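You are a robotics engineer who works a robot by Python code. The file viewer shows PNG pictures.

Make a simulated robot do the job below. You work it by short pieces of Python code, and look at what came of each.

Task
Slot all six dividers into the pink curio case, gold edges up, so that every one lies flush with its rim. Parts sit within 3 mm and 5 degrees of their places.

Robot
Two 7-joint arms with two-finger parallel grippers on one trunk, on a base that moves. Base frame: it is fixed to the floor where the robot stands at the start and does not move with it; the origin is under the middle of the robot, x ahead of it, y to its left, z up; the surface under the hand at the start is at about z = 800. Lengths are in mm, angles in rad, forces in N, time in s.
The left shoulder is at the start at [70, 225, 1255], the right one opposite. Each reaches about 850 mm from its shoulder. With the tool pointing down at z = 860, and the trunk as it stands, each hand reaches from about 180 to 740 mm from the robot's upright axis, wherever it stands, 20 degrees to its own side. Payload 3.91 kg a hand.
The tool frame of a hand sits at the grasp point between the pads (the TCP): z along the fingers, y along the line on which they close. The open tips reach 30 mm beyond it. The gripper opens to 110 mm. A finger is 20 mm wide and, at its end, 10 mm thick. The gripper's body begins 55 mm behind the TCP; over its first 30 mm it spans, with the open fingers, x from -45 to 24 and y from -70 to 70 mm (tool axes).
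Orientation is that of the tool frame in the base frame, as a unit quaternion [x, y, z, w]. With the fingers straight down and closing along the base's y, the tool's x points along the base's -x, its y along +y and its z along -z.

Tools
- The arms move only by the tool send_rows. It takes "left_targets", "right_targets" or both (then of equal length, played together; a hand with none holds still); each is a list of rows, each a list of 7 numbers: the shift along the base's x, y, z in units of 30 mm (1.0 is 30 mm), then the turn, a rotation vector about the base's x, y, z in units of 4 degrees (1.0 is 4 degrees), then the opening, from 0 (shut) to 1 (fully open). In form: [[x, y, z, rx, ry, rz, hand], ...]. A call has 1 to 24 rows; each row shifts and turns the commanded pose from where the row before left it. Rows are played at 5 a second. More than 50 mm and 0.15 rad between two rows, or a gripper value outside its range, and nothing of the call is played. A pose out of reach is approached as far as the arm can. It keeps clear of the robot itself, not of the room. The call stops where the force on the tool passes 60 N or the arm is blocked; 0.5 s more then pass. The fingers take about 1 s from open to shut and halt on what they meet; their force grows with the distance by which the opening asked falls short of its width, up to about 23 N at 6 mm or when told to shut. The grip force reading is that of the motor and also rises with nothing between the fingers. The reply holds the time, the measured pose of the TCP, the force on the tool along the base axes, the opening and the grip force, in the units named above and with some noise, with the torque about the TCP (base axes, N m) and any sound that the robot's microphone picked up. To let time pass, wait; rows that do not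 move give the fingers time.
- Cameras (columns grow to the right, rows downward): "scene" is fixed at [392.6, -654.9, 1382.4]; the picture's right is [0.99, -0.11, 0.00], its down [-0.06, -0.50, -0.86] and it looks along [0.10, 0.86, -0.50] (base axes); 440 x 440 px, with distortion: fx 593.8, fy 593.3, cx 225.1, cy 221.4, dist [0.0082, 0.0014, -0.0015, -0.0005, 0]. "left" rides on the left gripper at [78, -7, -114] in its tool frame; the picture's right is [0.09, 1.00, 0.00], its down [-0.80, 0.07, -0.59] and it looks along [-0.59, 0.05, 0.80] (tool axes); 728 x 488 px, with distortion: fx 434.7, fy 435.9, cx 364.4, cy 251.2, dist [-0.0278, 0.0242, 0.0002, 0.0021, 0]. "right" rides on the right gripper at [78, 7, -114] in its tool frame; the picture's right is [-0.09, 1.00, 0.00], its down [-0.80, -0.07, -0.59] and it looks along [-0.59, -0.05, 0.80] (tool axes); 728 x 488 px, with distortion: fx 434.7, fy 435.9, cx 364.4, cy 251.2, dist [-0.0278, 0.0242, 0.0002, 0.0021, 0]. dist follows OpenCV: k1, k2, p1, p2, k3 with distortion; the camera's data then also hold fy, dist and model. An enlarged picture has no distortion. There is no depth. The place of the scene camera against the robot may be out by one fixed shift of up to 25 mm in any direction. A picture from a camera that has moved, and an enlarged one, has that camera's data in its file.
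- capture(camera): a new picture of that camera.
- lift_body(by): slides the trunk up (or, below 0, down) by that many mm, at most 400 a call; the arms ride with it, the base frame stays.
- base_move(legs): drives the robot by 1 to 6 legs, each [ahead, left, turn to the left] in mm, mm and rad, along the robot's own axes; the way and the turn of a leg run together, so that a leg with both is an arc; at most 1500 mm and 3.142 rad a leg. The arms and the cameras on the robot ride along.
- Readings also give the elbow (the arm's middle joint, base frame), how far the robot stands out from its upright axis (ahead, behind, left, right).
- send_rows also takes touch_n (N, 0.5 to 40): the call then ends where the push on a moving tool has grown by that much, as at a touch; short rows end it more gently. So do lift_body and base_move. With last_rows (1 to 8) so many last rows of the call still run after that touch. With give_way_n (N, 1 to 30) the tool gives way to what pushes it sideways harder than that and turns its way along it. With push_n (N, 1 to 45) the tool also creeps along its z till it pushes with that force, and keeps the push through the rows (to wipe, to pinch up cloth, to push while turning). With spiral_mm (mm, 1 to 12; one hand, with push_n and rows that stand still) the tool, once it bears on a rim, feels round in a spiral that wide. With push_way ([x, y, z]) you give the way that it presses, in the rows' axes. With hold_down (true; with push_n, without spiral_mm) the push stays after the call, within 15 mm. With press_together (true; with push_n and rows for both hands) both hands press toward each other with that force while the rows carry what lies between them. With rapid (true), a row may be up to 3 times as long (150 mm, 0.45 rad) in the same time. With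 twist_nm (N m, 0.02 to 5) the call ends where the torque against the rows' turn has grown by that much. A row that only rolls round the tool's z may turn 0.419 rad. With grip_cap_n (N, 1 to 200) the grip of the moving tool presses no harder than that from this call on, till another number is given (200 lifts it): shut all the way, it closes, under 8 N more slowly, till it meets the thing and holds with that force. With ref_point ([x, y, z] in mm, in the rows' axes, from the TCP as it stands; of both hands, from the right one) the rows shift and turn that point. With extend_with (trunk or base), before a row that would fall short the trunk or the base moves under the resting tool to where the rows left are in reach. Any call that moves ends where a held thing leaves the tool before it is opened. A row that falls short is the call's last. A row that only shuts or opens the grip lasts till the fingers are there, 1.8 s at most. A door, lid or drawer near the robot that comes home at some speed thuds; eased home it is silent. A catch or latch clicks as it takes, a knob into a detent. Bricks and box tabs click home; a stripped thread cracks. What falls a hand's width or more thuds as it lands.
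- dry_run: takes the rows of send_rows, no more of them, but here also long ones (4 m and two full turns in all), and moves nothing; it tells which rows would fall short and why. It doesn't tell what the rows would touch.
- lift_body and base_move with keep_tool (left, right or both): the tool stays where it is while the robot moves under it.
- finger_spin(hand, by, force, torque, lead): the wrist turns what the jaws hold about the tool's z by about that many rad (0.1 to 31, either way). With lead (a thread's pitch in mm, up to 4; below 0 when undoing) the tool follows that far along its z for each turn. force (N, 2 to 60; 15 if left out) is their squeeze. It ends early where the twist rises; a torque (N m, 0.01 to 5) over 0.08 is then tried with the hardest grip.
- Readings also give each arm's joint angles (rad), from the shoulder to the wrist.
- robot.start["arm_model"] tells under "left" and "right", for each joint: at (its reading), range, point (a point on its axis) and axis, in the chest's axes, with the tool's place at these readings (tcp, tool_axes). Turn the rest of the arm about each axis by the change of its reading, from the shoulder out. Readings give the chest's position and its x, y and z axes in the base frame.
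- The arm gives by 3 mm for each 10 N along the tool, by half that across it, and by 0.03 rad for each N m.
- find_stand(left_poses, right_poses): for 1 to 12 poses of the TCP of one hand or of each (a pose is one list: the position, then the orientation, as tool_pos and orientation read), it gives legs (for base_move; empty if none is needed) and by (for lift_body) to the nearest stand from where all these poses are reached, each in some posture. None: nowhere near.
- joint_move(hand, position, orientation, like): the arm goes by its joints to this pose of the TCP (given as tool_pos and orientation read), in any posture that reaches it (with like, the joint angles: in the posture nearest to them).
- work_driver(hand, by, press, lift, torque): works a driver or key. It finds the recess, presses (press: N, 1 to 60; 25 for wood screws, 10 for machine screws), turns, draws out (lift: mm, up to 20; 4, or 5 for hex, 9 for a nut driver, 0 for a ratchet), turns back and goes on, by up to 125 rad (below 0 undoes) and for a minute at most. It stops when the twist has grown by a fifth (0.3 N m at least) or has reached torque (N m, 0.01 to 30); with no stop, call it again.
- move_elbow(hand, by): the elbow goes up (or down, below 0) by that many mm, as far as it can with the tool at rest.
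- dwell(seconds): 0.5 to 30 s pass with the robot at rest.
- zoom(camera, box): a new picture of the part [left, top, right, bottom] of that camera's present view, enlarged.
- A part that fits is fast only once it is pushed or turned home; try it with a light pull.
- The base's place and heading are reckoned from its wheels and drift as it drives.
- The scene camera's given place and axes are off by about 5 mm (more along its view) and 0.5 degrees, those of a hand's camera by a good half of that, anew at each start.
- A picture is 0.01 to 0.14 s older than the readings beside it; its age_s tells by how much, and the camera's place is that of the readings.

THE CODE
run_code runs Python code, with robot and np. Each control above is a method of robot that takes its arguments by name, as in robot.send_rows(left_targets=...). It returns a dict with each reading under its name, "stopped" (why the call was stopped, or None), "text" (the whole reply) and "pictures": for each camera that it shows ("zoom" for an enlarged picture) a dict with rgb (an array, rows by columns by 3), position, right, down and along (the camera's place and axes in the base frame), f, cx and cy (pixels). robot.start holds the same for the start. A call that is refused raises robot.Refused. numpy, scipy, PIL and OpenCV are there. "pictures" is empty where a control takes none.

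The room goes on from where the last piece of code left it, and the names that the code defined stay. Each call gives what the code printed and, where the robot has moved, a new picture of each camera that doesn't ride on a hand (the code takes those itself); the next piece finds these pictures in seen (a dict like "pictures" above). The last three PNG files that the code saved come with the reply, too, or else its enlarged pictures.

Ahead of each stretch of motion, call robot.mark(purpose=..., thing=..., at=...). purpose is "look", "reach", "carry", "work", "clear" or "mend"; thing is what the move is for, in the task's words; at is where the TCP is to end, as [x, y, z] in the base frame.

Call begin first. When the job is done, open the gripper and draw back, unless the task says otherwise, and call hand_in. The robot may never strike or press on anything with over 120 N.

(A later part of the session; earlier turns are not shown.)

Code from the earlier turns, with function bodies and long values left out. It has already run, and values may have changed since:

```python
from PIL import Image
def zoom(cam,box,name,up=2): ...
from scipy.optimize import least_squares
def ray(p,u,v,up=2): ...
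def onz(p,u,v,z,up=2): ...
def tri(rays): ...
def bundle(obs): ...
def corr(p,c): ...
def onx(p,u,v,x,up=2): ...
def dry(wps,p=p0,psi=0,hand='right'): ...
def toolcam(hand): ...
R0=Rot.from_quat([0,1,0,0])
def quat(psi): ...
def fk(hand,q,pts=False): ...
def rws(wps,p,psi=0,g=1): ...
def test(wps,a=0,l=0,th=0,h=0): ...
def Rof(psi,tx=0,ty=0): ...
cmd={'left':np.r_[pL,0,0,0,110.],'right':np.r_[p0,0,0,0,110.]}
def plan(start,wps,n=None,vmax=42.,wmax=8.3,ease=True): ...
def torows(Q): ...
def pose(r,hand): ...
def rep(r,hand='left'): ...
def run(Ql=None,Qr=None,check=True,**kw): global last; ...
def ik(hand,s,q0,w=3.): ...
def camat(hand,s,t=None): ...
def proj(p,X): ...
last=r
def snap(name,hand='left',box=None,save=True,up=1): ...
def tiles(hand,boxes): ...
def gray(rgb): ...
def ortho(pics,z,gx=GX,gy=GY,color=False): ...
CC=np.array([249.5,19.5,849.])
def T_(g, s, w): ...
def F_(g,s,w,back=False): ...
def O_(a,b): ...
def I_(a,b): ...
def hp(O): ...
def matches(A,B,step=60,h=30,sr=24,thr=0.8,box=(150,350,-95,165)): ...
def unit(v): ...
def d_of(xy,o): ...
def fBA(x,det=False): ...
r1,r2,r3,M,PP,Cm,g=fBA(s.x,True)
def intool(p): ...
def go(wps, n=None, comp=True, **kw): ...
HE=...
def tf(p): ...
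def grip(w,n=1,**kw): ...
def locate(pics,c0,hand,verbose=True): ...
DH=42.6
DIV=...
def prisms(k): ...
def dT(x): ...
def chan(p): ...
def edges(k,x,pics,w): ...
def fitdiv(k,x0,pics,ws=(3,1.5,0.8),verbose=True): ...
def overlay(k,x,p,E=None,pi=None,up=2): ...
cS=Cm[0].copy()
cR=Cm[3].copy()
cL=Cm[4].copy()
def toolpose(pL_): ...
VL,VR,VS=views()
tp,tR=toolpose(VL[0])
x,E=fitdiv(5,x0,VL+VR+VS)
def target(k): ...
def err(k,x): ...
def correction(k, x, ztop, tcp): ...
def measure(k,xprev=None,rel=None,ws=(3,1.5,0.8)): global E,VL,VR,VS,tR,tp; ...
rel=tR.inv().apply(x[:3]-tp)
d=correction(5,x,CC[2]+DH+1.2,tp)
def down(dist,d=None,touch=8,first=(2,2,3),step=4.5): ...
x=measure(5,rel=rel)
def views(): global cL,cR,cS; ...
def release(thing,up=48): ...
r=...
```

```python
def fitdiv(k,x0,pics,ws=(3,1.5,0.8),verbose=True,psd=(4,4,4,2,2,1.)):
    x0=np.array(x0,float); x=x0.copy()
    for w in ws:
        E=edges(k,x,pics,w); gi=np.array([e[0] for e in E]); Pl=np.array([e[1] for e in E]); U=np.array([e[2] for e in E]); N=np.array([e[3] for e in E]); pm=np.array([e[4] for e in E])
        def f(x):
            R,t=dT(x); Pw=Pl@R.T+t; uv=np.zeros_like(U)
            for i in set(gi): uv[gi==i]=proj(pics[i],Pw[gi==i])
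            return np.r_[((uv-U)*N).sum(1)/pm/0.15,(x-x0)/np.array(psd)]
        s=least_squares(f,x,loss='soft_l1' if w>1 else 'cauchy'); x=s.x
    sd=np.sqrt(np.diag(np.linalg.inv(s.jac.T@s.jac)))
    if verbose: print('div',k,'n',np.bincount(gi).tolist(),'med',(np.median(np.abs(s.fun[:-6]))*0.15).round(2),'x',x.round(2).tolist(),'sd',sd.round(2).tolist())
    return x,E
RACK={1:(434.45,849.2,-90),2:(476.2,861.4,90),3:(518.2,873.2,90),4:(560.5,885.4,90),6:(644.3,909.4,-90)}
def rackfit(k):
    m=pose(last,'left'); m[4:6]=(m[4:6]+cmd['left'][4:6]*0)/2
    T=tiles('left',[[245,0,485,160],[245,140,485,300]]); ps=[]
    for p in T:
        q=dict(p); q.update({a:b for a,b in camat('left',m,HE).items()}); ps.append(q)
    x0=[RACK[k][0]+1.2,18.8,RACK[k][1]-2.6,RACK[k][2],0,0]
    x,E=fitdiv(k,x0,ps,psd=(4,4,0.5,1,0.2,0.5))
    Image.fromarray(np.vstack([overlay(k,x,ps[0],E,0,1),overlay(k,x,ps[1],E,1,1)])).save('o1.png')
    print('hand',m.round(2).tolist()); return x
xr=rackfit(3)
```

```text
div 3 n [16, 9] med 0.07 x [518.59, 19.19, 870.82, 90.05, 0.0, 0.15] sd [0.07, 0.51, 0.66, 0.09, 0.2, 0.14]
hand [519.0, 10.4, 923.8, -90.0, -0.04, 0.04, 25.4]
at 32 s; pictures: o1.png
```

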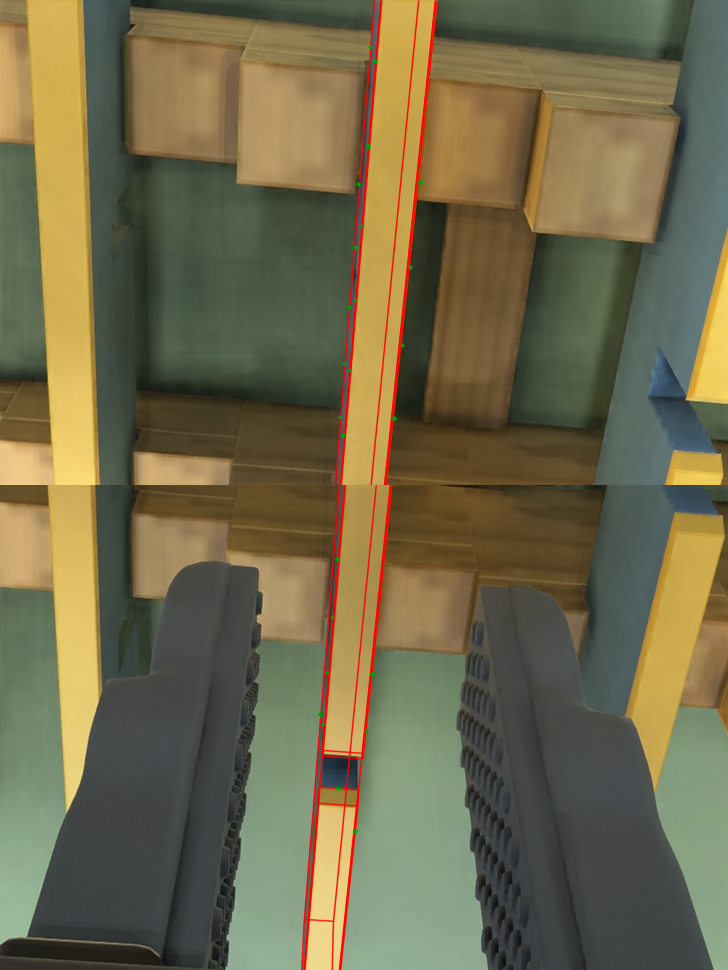

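```python
def pick(k,xr,dy,psi,thing,depth=7):
    tgt=(xr[0],xr[1]+dy,xr[2]+depth,psi+((xr[3]+90)%180-0 if False else (xr[3]-RACK[k][2])),0,0,18)
    robot.mark(purpose='reach',thing=thing,at=list(tgt[:3]))
    r=go([tgt],vmax=20)
    assert not r['stopped']
    x2=rackfit(k); m=pose(last,'left'); dx=x2[0]-m[0]; print('dx',round(dx,2),'grip offset',round(m[1]-x2[1],2))
    assert abs(dx)<3
    a=cmd['left'].copy(); a[6]=0
    if abs(dx)>0.8: a[0]+=dx
    r=run(np.array([cmd['left'],a]),check=False)
    if r['left_opening']>6.5 or r['left_grasp_force']<15: r=grip(0,2)
    assert 4<r['left_opening']<6.5 and r['left_grasp_force']>15
    return x2,m
name='short divider with two top notches'
x2,m=pick(3,xr,-6,-90,name)
robot.mark(purpose='carry',thing=name,at=[242.5,-34.6,852])
c=cmd['left'].copy(); off=(pose(last,'left')-c); off[6]=0
Q1=plan(c,[c+[0,0,25,0,0,0,0],c+[-3,0,50,0,0,0,0]],vmax=18,ease=False)
Q2=plan(Q1[-1],[(470,8,942,-100,0,0,0),(370,-15,940,-140,0,0,0),(270,-31,922,-174,0,0,0),(244.3,-34.2,902,-180,0,0,0)])
Q=np.vstack([Q1,Q2[1:]]); print(len(Q),max(q[0]+116*abs(np.cos(np.radians(q[3]))) for q in Q))
r=run(Q)
rel=np.array([x2[1]-m[1],0,m[2]-x2[2]]); print(rel)
x=measure(3,rel=rel)
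Image.fromarray(overlay(3,x,VL[4],E,4,1)).save('o1.png');Image.fromarray(overlay(3,x,VR[2],E,7,1)).save('o2.png');Image.fromarray(overlay(3,x,VS[3],E,13,1)).save('o3.png')
```

```text
left t 33.4 stop None | meas [518.2, 14.3, 879.1, -90.08, 0.16, -0.0, 18.4] | cmd [521.0, 14.84, 877.82, -90.14, 0.03, -0.19, 18.0] | F [0.4, 0.0, 0.4] M [0.0, 0.02, 0.03] grip 0.0
div 3 n [12, 8] med 0.06 x [518.41, 19.13, 870.88, 89.96, -0.01, 0.19] sd [0.08, 0.16, 0.77, 0.11, 0.2, 0.14]
hand [518.2, 14.3, 879.1, -90.08, 0.08, -0.0, 18.4]
dx 0.21 grip offset -4.83
left t 34.4 stop None | meas [518.5, 14.3, 879.3, -90.08, 0.16, -0.0, 5.4] | cmd [521.0, 14.84, 877.82, -90.14, 0.03, -0.19, 0.0] | F [0.4, 0.3, -0.1] M [0.01, -0.01, -0.01] grip 22.6
17 521.279682245063
left t 38.1 stop None | meas [242.1, -33.3, 904.5, -180.0, -0.34, 0.11, 5.4] | cmd [244.3, -34.2, 902.0, -180.0, 0.0, 0.0, 0.0] | F [-0.2, -0.1, 0.8] M [0.0, 0.01, 0.01] grip 23.3
[4.8 0.  8.2]
left n 273 med 0.016 corr [3.19, -0.46, 3.17] [-0.3, 0.04, 0.04]
right n 571 med 0.015 corr [0.38, 1.36, -2.94] [-0.05, 0.07, 0.03]
scene n 481 med 0.011000000000000001 corr [-2.01, 4.78, 11.58] [0.09, -0.5, 0.11]
div 3 n [17, 18, 9, 10, 14, 20, 26, 39, 22, 9, 18, 34, 12, 13] med 0.09 x [248.39, -35.62, 898.59, 0.1, 0.34, -2.16] sd [0.07, 0.04, 0.04, 0.07, 0.06, 0.08]
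bottom ends (along, across, over rim): [[-1.36, -2.03, 7.66], [-1.36, -1.66, 6.37]]
tcp [243.9 -35.4 907.9] rel [4.5 0.1 9.3]
at 38 s; pictures: scene, o1.png, o2.png, o3.png
```

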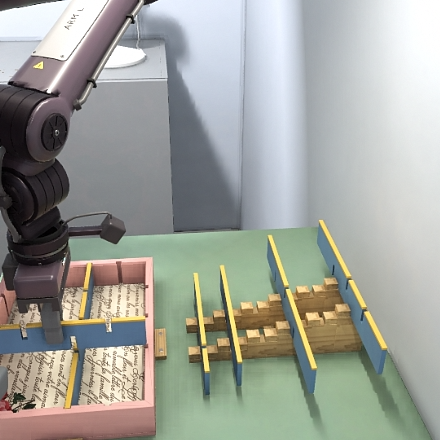

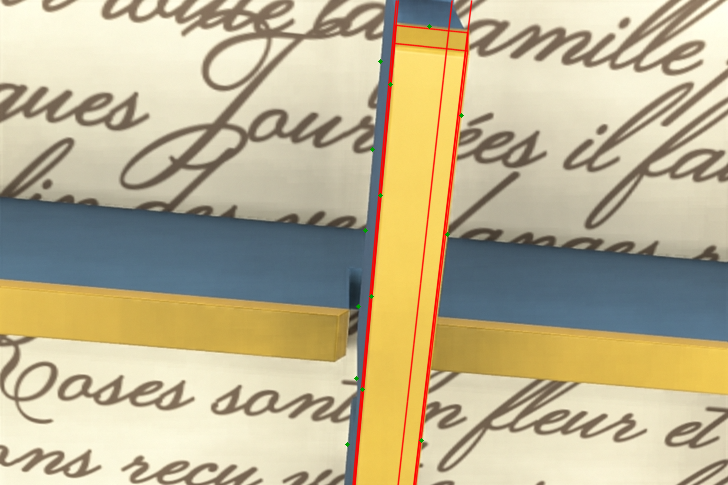

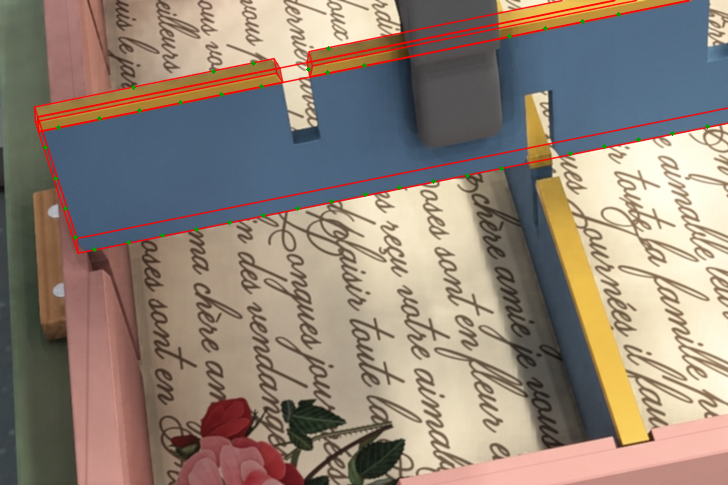

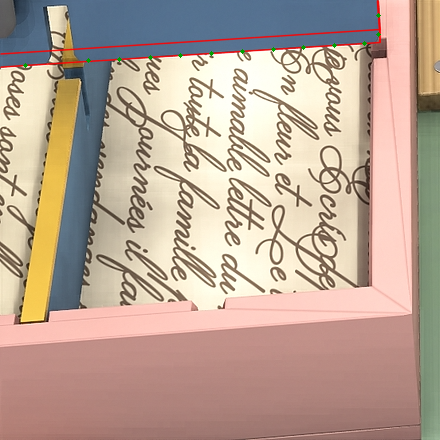

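```python
print((tR*R0.inv()).as_euler('zxy',degrees=True).round(2).tolist())
for DH in (43.2,43.6,44.0):
    xx,_=fitdiv(3,x*[1,1,1,1,1,0],VL+VR+VS,ws=(1.5,0.8)); err(3,xx)
fitdiv(3,x*[1,1,1,1,1,0],VL,ws=(1.5,0.8),psd=(4,4,.3,2,.2,2))
snap('d3a','right',[290,130,411,211],up=2)
```

```text
[-179.96, -0.63, 0.16]
div 3 n [17, 17, 9, 10, 14, 20, 24, 40, 22, 9, 17, 34, 12, 13] med 0.1 x [248.37, -35.65, 898.59, 0.1, 0.35, -1.03] sd [0.07, 0.04, 0.04, 0.06, 0.06, 0.08]
bottom ends (along, across, over rim): [[-1.39, -1.25, 7.08], [-1.39, -0.85, 5.73]]
div 3 n [17, 17, 9, 10, 13, 18, 23, 40, 22, 9, 17, 34, 12, 13] med 0.06 x [248.34, -35.71, 898.69, 0.09, 0.35, -0.56] sd [0.07, 0.04, 0.03, 0.05, 0.05, 0.05]
bottom ends (along, across, over rim): [[-1.42, -0.93, 6.76], [-1.42, -0.58, 5.43]]
div 3 n [16, 17, 9, 10, 13, 19, 23, 39, 22, 9, 17, 34, 12, 13] med 0.06 x [248.34, -35.74, 898.76, 0.08, 0.34, -0.03] sd [0.06, 0.04, 0.04, 0.07, 0.06, 0.06]
bottom ends (along, across, over rim): [[-1.41, -0.53, 6.4], [-1.42, -0.24, 5.11]]
div 3 n [17, 17, 9, 10, 13] med 0.03 x [248.56, -35.69, 898.76, 0.06, 0.3, -0.61] sd [0.1, 0.05, 0.46, 0.06, 0.21, 0.07]
at 38 s; pictures: d3a.png
```

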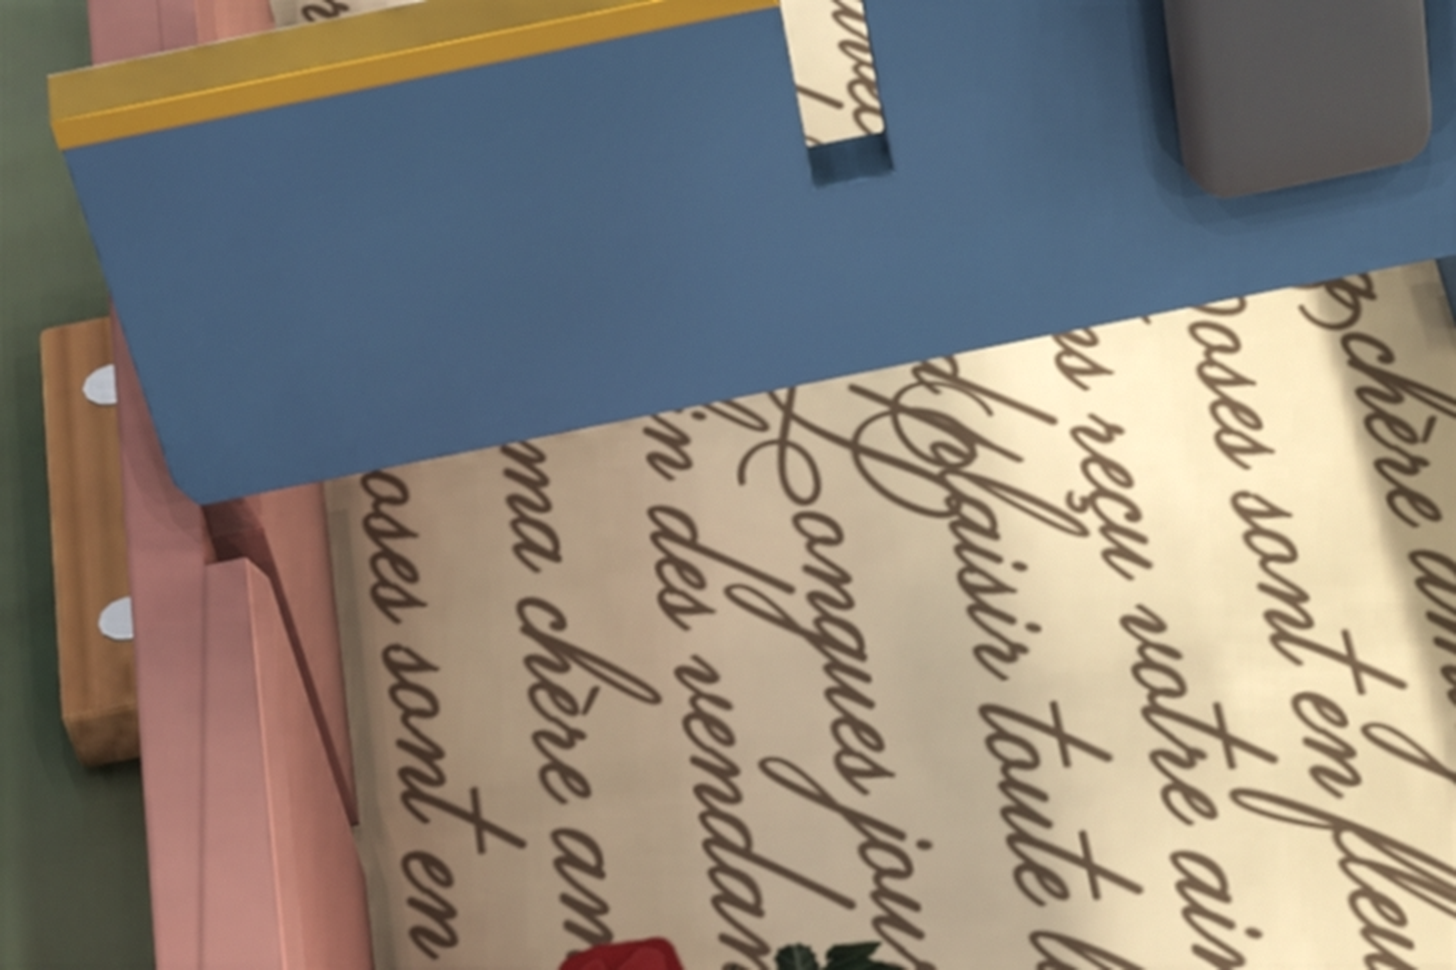

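```python
DH=43.55
x,E=fitdiv(3,x*[1,1,1,1,1,0],VL+VR+VS,ws=(1.5,0.8)); rel=tR.inv().apply(x[:3]-tp)
d=correction(3,x,CC[2]+DH+1.3,tp); print(d.round(2).tolist())
r=run(np.array([cmd['left'],cmd['left']+d]),check=False)
x=measure(3,rel=rel)
Image.fromarray(VR[2]['rgb']).save('o1.png')
```

```text
div 3 n [17, 17, 9, 10, 13, 19, 23, 40, 22, 9, 17, 34, 12, 13] med 0.07 x [248.34, -35.7, 898.67, 0.09, 0.35, -0.6] sd [0.07, 0.04, 0.03, 0.05, 0.05, 0.05]
[1.1, 0.23, -4.84, -0.09, 0.6, -0.35, 0.0]
left t 38.8 stop None | meas [242.8, -34.2, 898.8, -180.0, 0.46, -0.23, 5.4] | cmd [245.4, -33.97, 897.16, -180.09, 0.6, -0.35, 0.0] | F [-0.3, 0.5, 0.5] M [0.02, -0.02, -0.02] grip 23.3
left n 273 med 0.016 corr [2.96, -0.68, 2.14] [-0.39, 0.06, 0.14]
right n 570 med 0.015 corr [0.36, 1.37, -2.89] [-0.05, 0.08, 0.03]
scene n 484 med 0.012 corr [-2.02, 4.79, 11.59] [0.09, -0.5, 0.11]
div 3 n [17, 17, 10, 9, 13, 17, 23, 45, 28, 10, 13, 28, 12, 12] med 0.07 x [249.18, -35.07, 892.96, 0.05, 0.05, 0.29] sd [0.07, 0.03, 0.03, 0.05, 0.05, 0.05]
bottom ends (along, across, over rim): [[-0.36, 0.43, 0.5], [-0.36, 0.64, 0.31]]
tcp [244.6 -34.9 902.2] rel [4.5 0.2 9.3]
at 39 s; pictures: scene, o1.png
```

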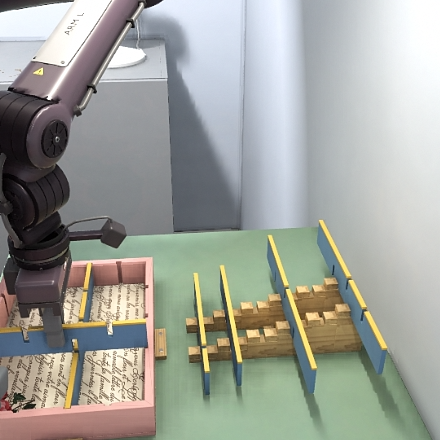

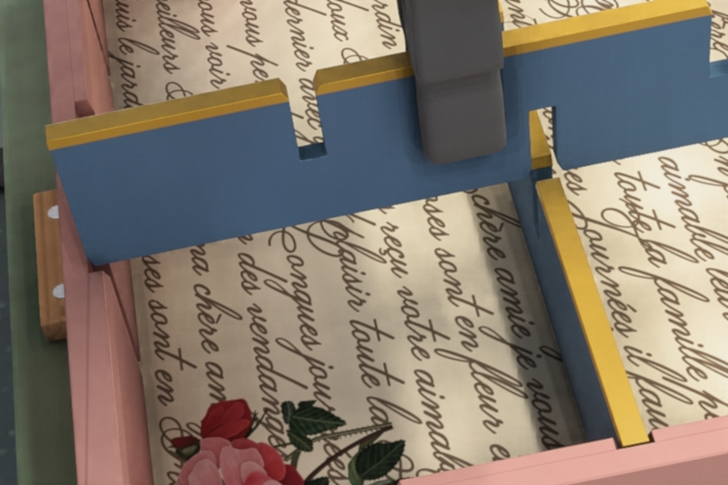

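```python
def insert(k,x,extra=2.0,gain=0.7,touch=10):
    d=correction(k,x,CC[2],tp); dist=-d[2]+extra; d*=gain; d[3:6]*=0.6
    offz=pose(last,'left')[2]-cmd['left'][2]
    r=down(dist,d,touch=touch)
    if r['stopped']: cmd['left'][2]=pose(r,'left')[2]-offz
    return r
robot.mark(purpose='carry',thing=name,at=[243,-34.5,854.8])
r=insert(3,x)
x=measure(3,rel=rel)
Image.fromarray(VR[2]['rgb']).save('o1.png')
```

```text
left t 42.1 stop stopped in row 13 (left hand): the force on the tool changed by as much as was asked; the commanded pose now lies on the row's line, as far along as the tool got | meas [245.0, -33.8, 855.6, -180.0, 0.46, -0.23, 5.4] | cmd [245.62, -34.16, 851.2, -180.12, 0.48, -0.37, 0.0] | F [0.3, 0.1, 1.4] M [-0.02, 0.1, 0.0] grip 23.3

left n 182 med 0.019000000000000003 corr [2.2, -1.57, 2.5] [-0.31, 0.12, 0.01]
right n 480 med 0.012 corr [0.18, 1.49, -2.99] [-0.04, 0.07, 0.02]
scene n 405 med 0.015 corr [-2.18, 4.81, 11.65] [0.09, -0.51, 0.11]
div 3 n [15, 16, 7, 6, 13, 0, 0, 43, 34, 30, 1, 7, 29, 30] med 0.08 x [249.64, -35.95, 849.65, -0.04, -0.03, 0.28] sd [0.05, 0.04, 0.05, 0.06, 0.06, 0.05]
bottom ends (along, across, over rim): [[0.16, -0.28, -42.95], [0.16, -0.42, -42.85]]
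tcp [245.  -35.8 858.9] rel [4.6 0.1 9.3]
at 42 s; pictures: scene, o1.png
```

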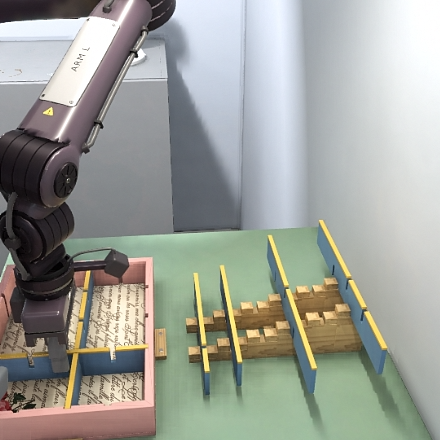

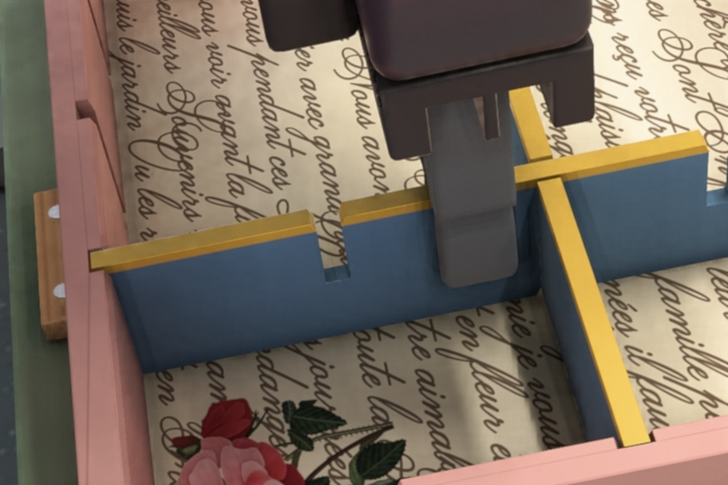

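```python
r=release(name)
name='long divider with two top notches'
robot.mark(purpose='reach',thing=name,at=[645,22.6,914])
r=go([(300,-24,940,-168,0,0,26),(450,5,968,-120,0,0,26),(570,20,968,-92,0,0,26),(628,22.6,958,-90.1,0,0,24)])
print(r['stands out'],r['left_joint angles'],r['left_elbow'],r['chest position'])
snap('p6',up=1); snap('s6','scene',[220,30,440,250],up=2)
```

```text
left t 43.8 stop None | meas [243.3, -34.0, 903.3, -180.0, 0.57, -0.11, 26.3] | cmd [245.62, -34.16, 901.96, -180.12, 0.48, -0.37, 26.0] | F [-0.4, -0.4, -0.3] M [-0.01, -0.01, 0.02] grip 0.1
left t 47.9 stop None | meas [630.0, 21.8, 958.1, -90.16, -0.0, -0.32, 24.0] | cmd [630.32, 22.44, 956.66, -90.22, -0.1, -0.25, 24.0] | F [0.0, -0.7, 0.1] M [0.01, -0.02, -0.03] grip 0.1
[685.0, 265.0, 287.0, 541.0] [1.672, -0.185, -2.192, 0.576, -1.267, 0.581, 0.82] [363.7, 156.0, 1268.3] [3.7, -2.6, 1251.9]
at 48 s; pictures: scene, p6.png, s6.png
```

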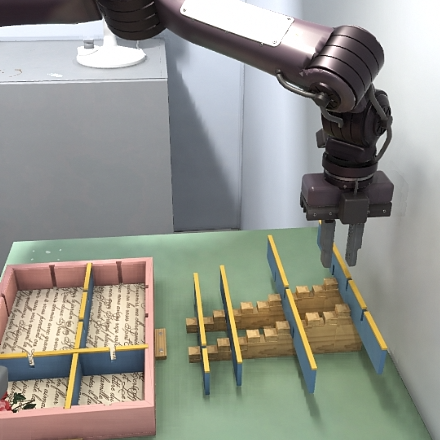

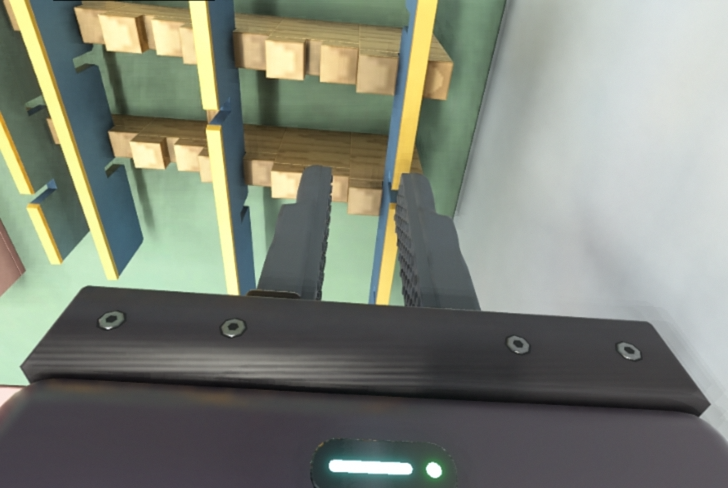

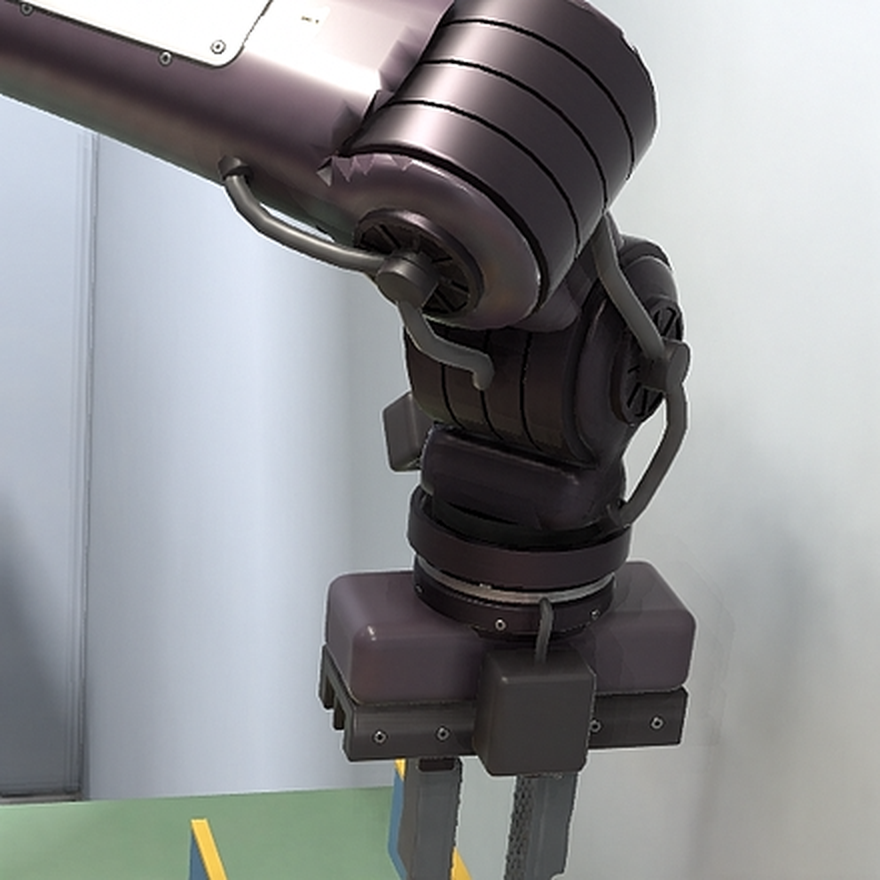

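```python
def rackfit(k,boxes=([245,0,485,160],[245,140,485,300])):
    m=pose(last,'left'); m[4:6]=m[4:6]/2
    T=tiles('left',boxes); ps=[]
    for p in T:
        q=dict(p); q.update({a:b for a,b in camat('left',m,HE).items()}); ps.append(q)
    x0=[RACK[k][0]+0.6,19.0,RACK[k][1]-2.6,RACK[k][2],0,0]
    x,E=fitdiv(k,x0,ps,psd=(4,4,0.5,1,0.2,0.5))
    Image.fromarray(np.vstack([overlay(k,x,ps[0],E,0,1),overlay(k,x,ps[1],E,1,1)])).save('o1.png')
    print('hand',m.round(2).tolist()); return x
xr=rackfit(6,([290,0,530,160],[290,140,530,300]))
assert abs(xr[0]-645)<2.5
psi=-90+xr[3]-RACK[6][2]
r=go([(xr[0]-1,xr[1]+4.5,948,psi,0,0,22),(xr[0],xr[1]+4.5,934,psi,0,0,20),(xr[0],xr[1]+4.5,xr[2]+7,psi,0,0,18)],vmax=6,touch_n=6)
print(r['stands out'],r['left_joint angles'])
x2=rackfit(6)
```

```text
div 6 n [17, 24] med 0.03 x [645.28, 19.05, 911.01, -90.02, 0.03, -0.08] sd [0.25, 4.0, 1.86, 0.04, 0.2, 0.13]
hand [630.0, 21.8, 958.1, -90.16, -0.0, -0.16, 24.0]
left t 50.8 stop None | meas [644.8, 24.1, 918.0, -89.84, -0.16, -0.0, 18.2] | cmd [645.6, 24.19, 916.57, -90.07, -0.1, 0.07, 18.0] | F [-0.3, 0.2, 1.5] M [0.03, 0.01, 0.01] grip 0.0
[700.0, 265.0, 291.0, 541.0] [1.569, -0.291, -2.519, 0.421, -1.042, 0.833, 0.956]
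div 6 n [13, 20] med 0.05 x [646.25, 19.06, 907.25, -90.04, 0.03, -0.22] sd [0.1, 1.03, 1.37, 0.06, 0.2, 0.12]
hand [644.8, 24.1, 918.0, -89.84, -0.08, -0.0, 18.2]
at 51 s; pictures: scene, o1.png
```

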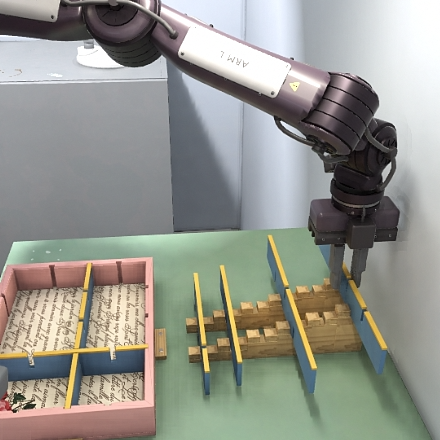

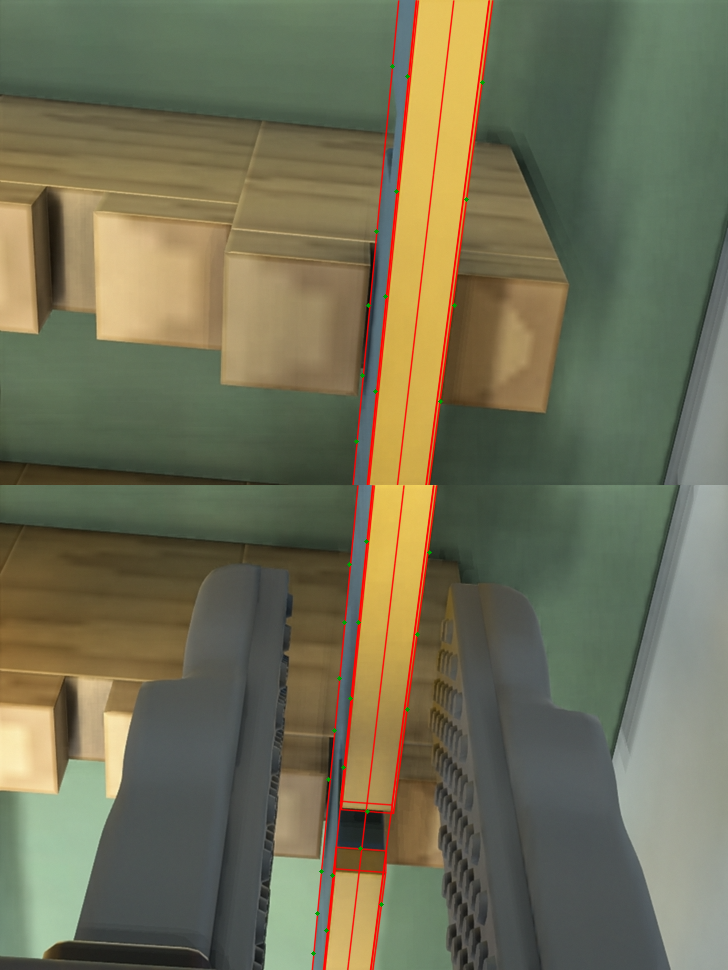

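```python
a=cmd['left']+[1.3,0,-3,0,0,0,0]; a[6]=14; b=a.copy(); b[6]=0
r=run(np.array([cmd['left'],a,b])); m=pose(r,'left')
assert 4<r['left_opening']<6.5 and r['left_grasp_force']>15 and not r['stopped']
rel=np.array([x2[1]-m[1],0,m[2]-x2[2]]); print(rel)
robot.mark(purpose='carry',thing=name,at=[205.5,17.5,853])
c=cmd['left'].copy()
Q1=plan(c,[c+[0,0,24,0,0,0,0],c+[-12,0,48,0,0,0,0]],vmax=16,ease=False)
Q2=plan(Q1[-1],[(565,23,975,-108,0,0,0),(410,21,972,-180,0,0,0),(245,19,938,-255,0,0,0),(207.5,19.5+rel[0]+3.8,896.5+rel[2]-1.3,-270,0,0,0)],wmax=8.4)
print(len(Q1),len(Q2),robot.dry_run(left_targets=torows(np.vstack([Q1[:-1],Q2[:-1:2],Q2[-1:]])))['text'])
r=run(Q1); assert not r['stopped'] and r['left_opening']>4
r=run(Q2); print(r['left_joint angles'])
x=measure(6,rel=rel)
Image.fromarray(overlay(6,x,VL[4],E,4,1)).save('o1.png');Image.fromarray(overlay(6,x,VR[2],E,7,1)).save('o2.png');snap('i6','right',[270,10,570,290],up=1)
```

```text
left t 51.7 stop None | meas [644.3, 23.8, 915.4, -90.0, -0.16, 0.0, 5.4] | cmd [646.9, 24.19, 913.57, -90.07, -0.1, 0.07, 0.0] | F [1.0, 0.2, 0.3] M [0.01, 0.0, 0.0] grip 23.9
[-4.7  0.   8.2]
5 24 every row is in reach
left t 53.1 stop None | meas [631.9, 22.9, 962.9, -90.0, -0.16, 0.0, 5.4] | cmd [634.9, 24.19, 961.57, -90.07, -0.1, 0.07, 0.0] | F [-0.4, 0.3, -0.5] M [0.02, -0.01, 0.03] grip 23.0
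left t 58.7 stop None | meas [204.6, 18.9, 905.7, -269.76, 0.4, 0.24, 5.4] | cmd [207.5, 18.56, 903.35, -270.0, 0.0, 0.0, 0.0] | F [-0.1, -0.6, -1.1] M [-0.02, -0.01, -0.04] grip 22.8
[2.061, -0.161, -2.199, 2.346, -0.737, -0.07, -0.827]
left n 288 med 0.014000000000000002 corr [0.37, -4.54, 2.49] [-0.12, 0.2, -0.01]
right n 606 med 0.012 corr [0.26, 1.5, -2.91] [-0.05, 0.08, 0.02]
scene n 515 med 0.016 corr [-2.24, 4.79, 11.65] [0.09, -0.51, 0.11]
div 6 n [17, 18, 7, 8, 14, 20, 0, 34, 12, 21, 33, 0, 32] med 0.05 x [205.6, 22.23, 899.33, 90.1, -0.0, 0.26] sd [0.03, 0.14, 0.11, 0.02, 0.07, 0.05]
bottom ends (along, across, over rim): [[2.74, -0.88, 6.77], [2.74, -0.33, 6.79]]
tcp [205.8  16.1 908.9] rel [-6.1  0.2  9.6]
at 59 s; pictures: scene, o1.png, o2.png, i6.png
```

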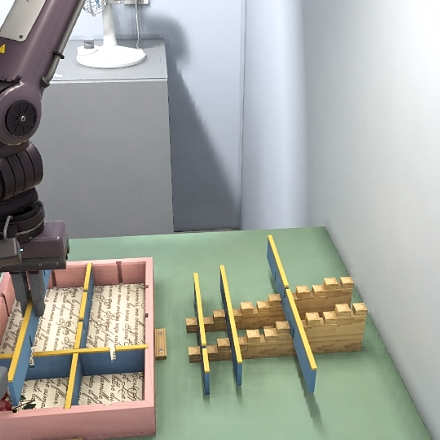

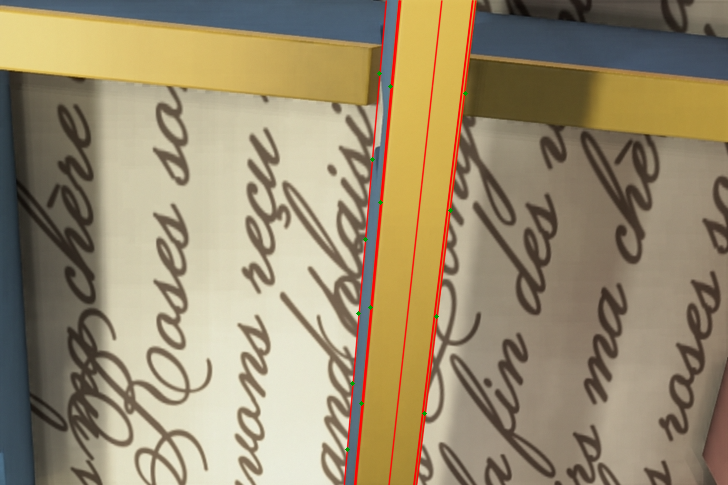

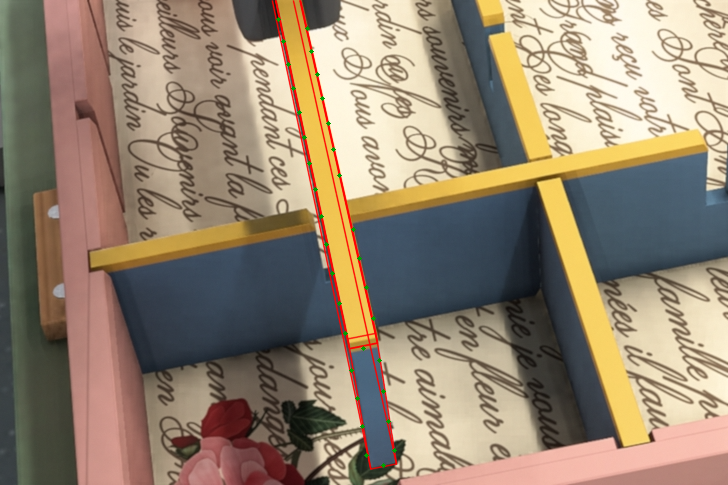

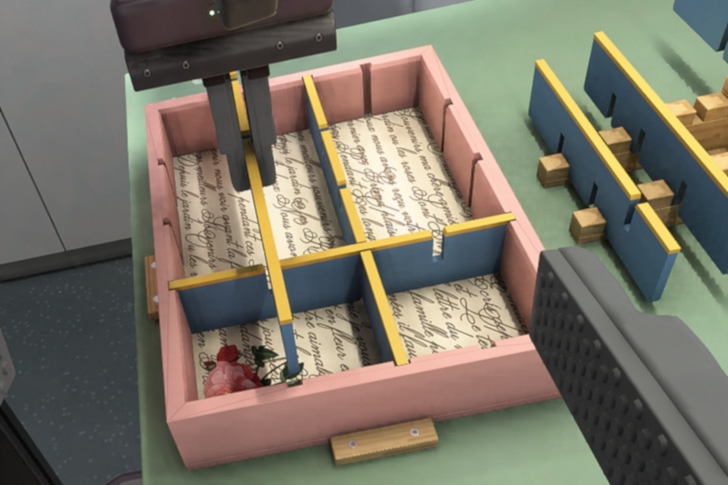

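```python
_edges=edges
def edges(k,x,pics,w):
    L=DIV[k][0]
    return [e for e in _edges(k,x,pics,w) if not(e[5]=='b' and abs(e[1][0])>L-3 and e[1][2]<-DH+3)]
x,E=fitdiv(6,x,VL+VR+VS,ws=(2,0.8)); err(6,x); rel=tR.inv().apply(x[:3]-tp); print(rel)
print([(e[0],e[1].round(1).tolist()) for e in E if abs(e[1][1])<2])
Image.fromarray(np.vstack([overlay(6,x,VL[2],E,2,1),overlay(6,x,VL[3],E,3,1)])).save('o1.png');Image.fromarray(overlay(6,x,VS[2],E,12,2)).save('o2.png')
```

```text
div 6 n [17, 18, 8, 8, 14, 20, 0, 33, 11, 20, 34, 0, 31] med 0.05 x [205.63, 21.5, 899.46, 90.08, -0.12, 0.26] sd [0.03, 0.15, 0.09, 0.02, 0.04, 0.05]
bottom ends (along, across, over rim): [[2.09, -0.85, 6.58], [2.09, -0.43, 7.24]]
[-5.4  0.1  9.5]
[(5, [13.6, 0.0, -3.0]), (5, [83.4, 0.0, -3.0]), (7, [-154.4, 0.0, -3.0]), (8, [-154.4, 0.0, -3.0]), (9, [-154.4, 0.0, -3.0]), (12, [-154.4, 0.0, -3.0])]
at 59 s; pictures: o1.png, o2.png
```

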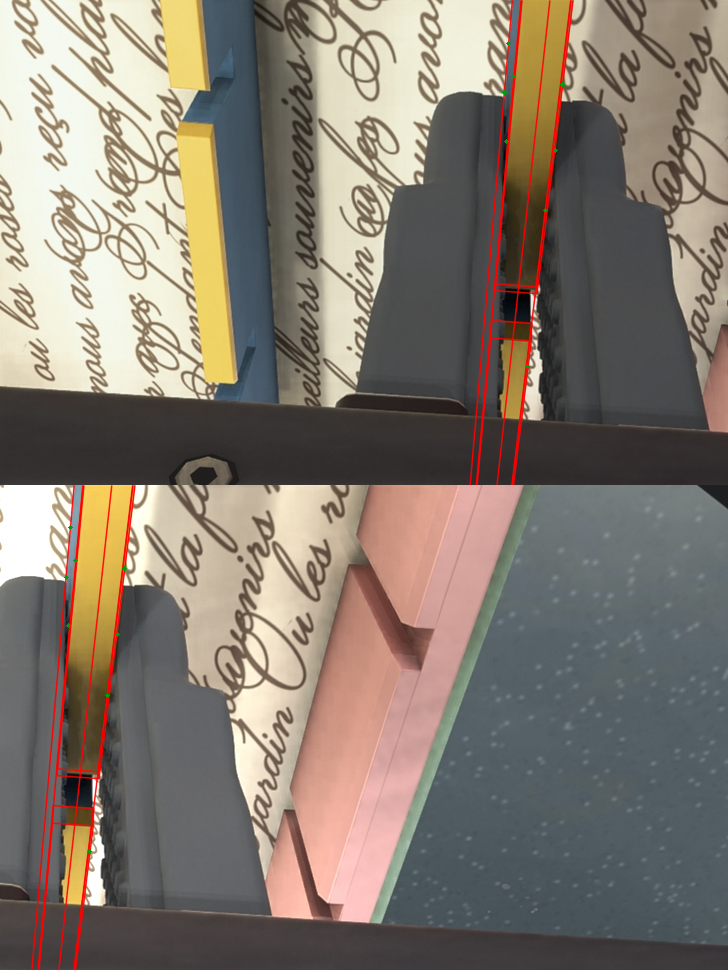

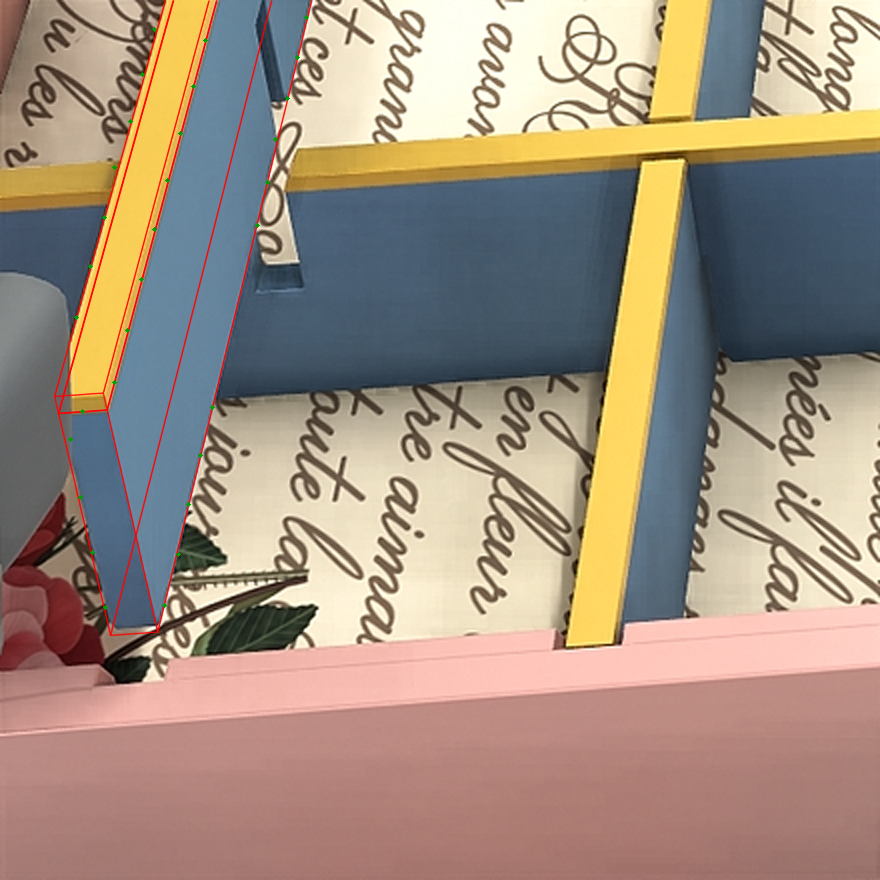

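```python
d=correction(6,x,CC[2]+DH+1.5,tp); d[3]*=0.5; print(d.round(2).tolist())
r=run(np.array([cmd['left'],cmd['left']+d]),check=False)
x=measure(6,rel=rel)
Image.fromarray(VR[2]['rgb']).save('o1.png')
```

```text
[-0.88, -1.98, -5.39, -0.04, -0.12, -0.26, 0.0]
left t 59.4 stop None | meas [205.3, 16.6, 900.3, -269.76, -0.08, -0.24, 5.4] | cmd [206.62, 16.57, 897.96, -270.04, -0.12, -0.26, 0.0] | F [-0.4, 0.4, -1.8] M [-0.01, 0.0, -0.02] grip 23.6
left n 260 med 0.014000000000000002 corr [0.16, -4.36, 2.82] [-0.04, 0.12, 0.05]
right n 612 med 0.014000000000000002 corr [0.32, 1.31, -2.93] [-0.03, 0.08, 0.03]
scene n 509 med 0.015 corr [-2.24, 4.79, 11.62] [0.09, -0.51, 0.11]
div 6 n [17, 18, 8, 8, 14, 19, 0, 35, 10, 23, 33, 0, 31] med 0.06 x [204.4, 19.17, 894.68, 90.14, 0.39, -0.17] sd [0.03, 0.16, 0.1, 0.02, 0.05, 0.05]
bottom ends (along, across, over rim): [[-0.63, -0.11, 3.19], [-0.64, 0.65, 1.07]]
tcp [204.6  13.5 904.5] rel [-5.7  0.1  9.8]
at 59 s; pictures: scene, o1.png
```

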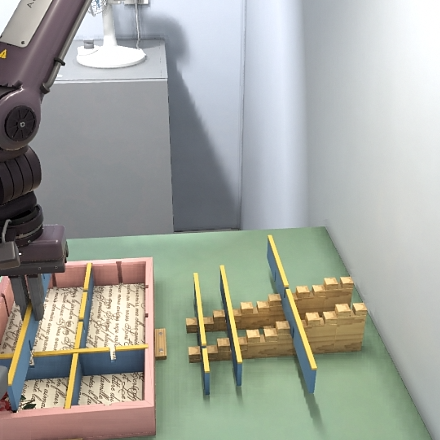

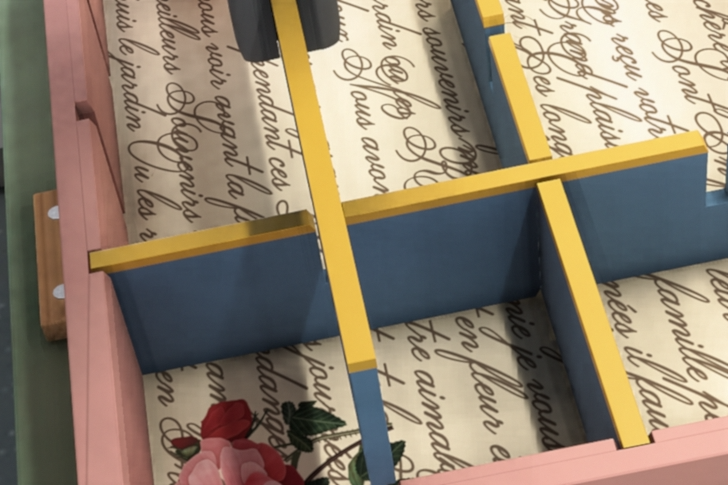

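```python
robot.mark(purpose='carry',thing=name,at=[205.5,17,854.6])
r=insert(6,x)
x=measure(6,rel=rel)
snap('i6','right',[270,10,570,290],up=1)
```

```text
left t 62.7 stop stopped in row 13 (left hand): the force on the tool changed by as much as was asked; the commanded pose now lies on the row's line, as far along as the tool got | meas [204.3, 16.8, 856.1, -269.84, 0.16, -0.16, 5.4] | cmd [206.91, 16.76, 850.24, -270.1, 0.04, -0.18, 0.0] | F [0.3, -0.4, 2.2] M [-0.16, 0.02, -0.02] grip 23.2

left n 134 med 0.013000000000000001 corr [0.65, -2.16, 3.11] [-0.13, 0.26, -0.03]
right n 524 med 0.012 corr [0.14, 1.5, -2.94] [-0.05, 0.07, 0.01]
scene n 446 med 0.015 corr [-2.21, 4.79, 11.53] [0.09, -0.51, 0.11]
div 6 n [16, 18, 7, 7, 14, 5, 0, 27, 9, 25, 15, 0, 35] med 0.09 x [204.22, 20.13, 849.84, 90.07, 0.36, -0.18] sd [0.05, 0.27, 0.18, 0.04, 0.13, 0.07]
bottom ends (along, across, over rim): [[0.36, 0.26, -41.73], [0.35, 0.63, -43.69]]
tcp [204.4  13.5 859.2] rel [-6.6  0.1  9.3]
at 63 s; pictures: scene, i6.png
```

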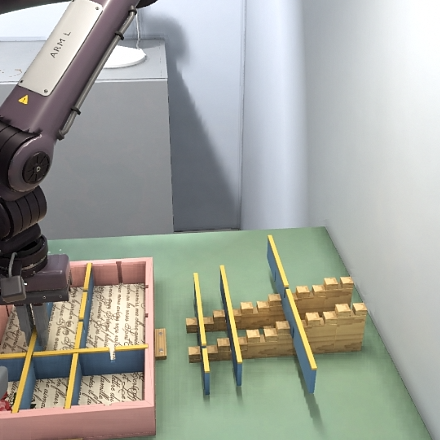

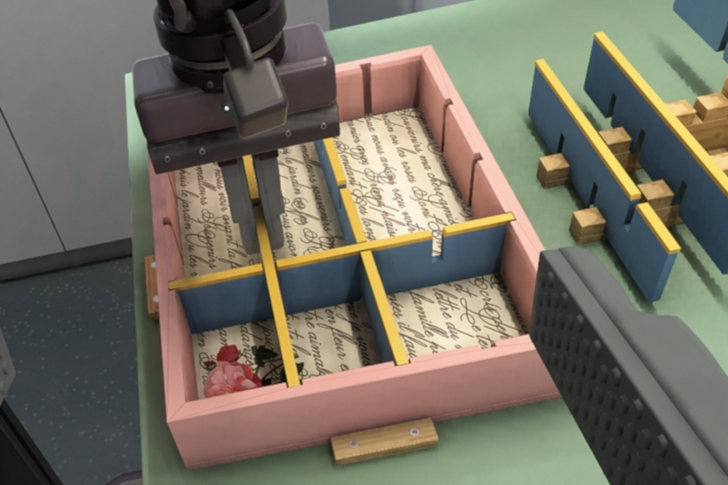

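```python
r=release(name)
name='short divider with one top notch'
robot.mark(purpose='reach',thing=name,at=[435,30,853.5])
r=go([(250,19,922,-270,0,0,26),(380,27,920,-270,0,0,26),(435,30,895,-270,0,0,26)])
def rackfit(k,boxes=([245,0,485,160],[245,140,485,300])):
    m=pose(last,'left'); m[4:6]=m[4:6]/2
    T=tiles('left',boxes); ps=[]
    for p in T:
        q=dict(p); q.update({a:b for a,b in camat('left',m,HE).items()}); ps.append(q)
    x0=[RACK[k][0]+0.6,19.0 if m[3]>-180 else 22,RACK[k][1]-2.6,RACK[k][2],0,0]
    x,E=fitdiv(k,x0,ps,psd=(4,4,0.15,1,0.2,0.5))
    Image.fromarray(np.vstack([overlay(k,x,ps[0],E,0,1),overlay(k,x,ps[1],E,1,1)])).save('o1.png')
    print('hand',m.round(2).tolist()); return x
xr=rackfit(1)
snap('c6','right',[270,10,570,290],up=2)
```

```text
left t 64.4 stop None | meas [204.8, 17.6, 904.8, -269.84, 0.32, -0.16, 25.5] | cmd [206.91, 16.76, 901.76, -270.1, 0.04, -0.18, 26.0] | F [0.4, 0.2, -0.6] M [-0.01, -0.01, -0.01] grip 0.1
left t 66.4 stop None | meas [434.3, 27.7, 892.7, -269.92, -0.08, 0.08, 25.5] | cmd [437.11, 29.16, 891.96, -270.26, -0.28, -0.02, 26.0] | F [0.6, 0.4, 0.3] M [-0.03, -0.05, 0.0] grip 0.1
div 1 n [11, 16] med 0.02 x [434.8, 21.96, 846.6, -90.04, 0.0, 7.32] sd [0.06, 4.0, 0.15, 0.05, 0.2, 1.77]
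hand [434.3, 27.7, 892.7, -269.92, -0.04, 0.04, 25.5]
at 66 s; pictures: scene, o1.png, c6.png
```

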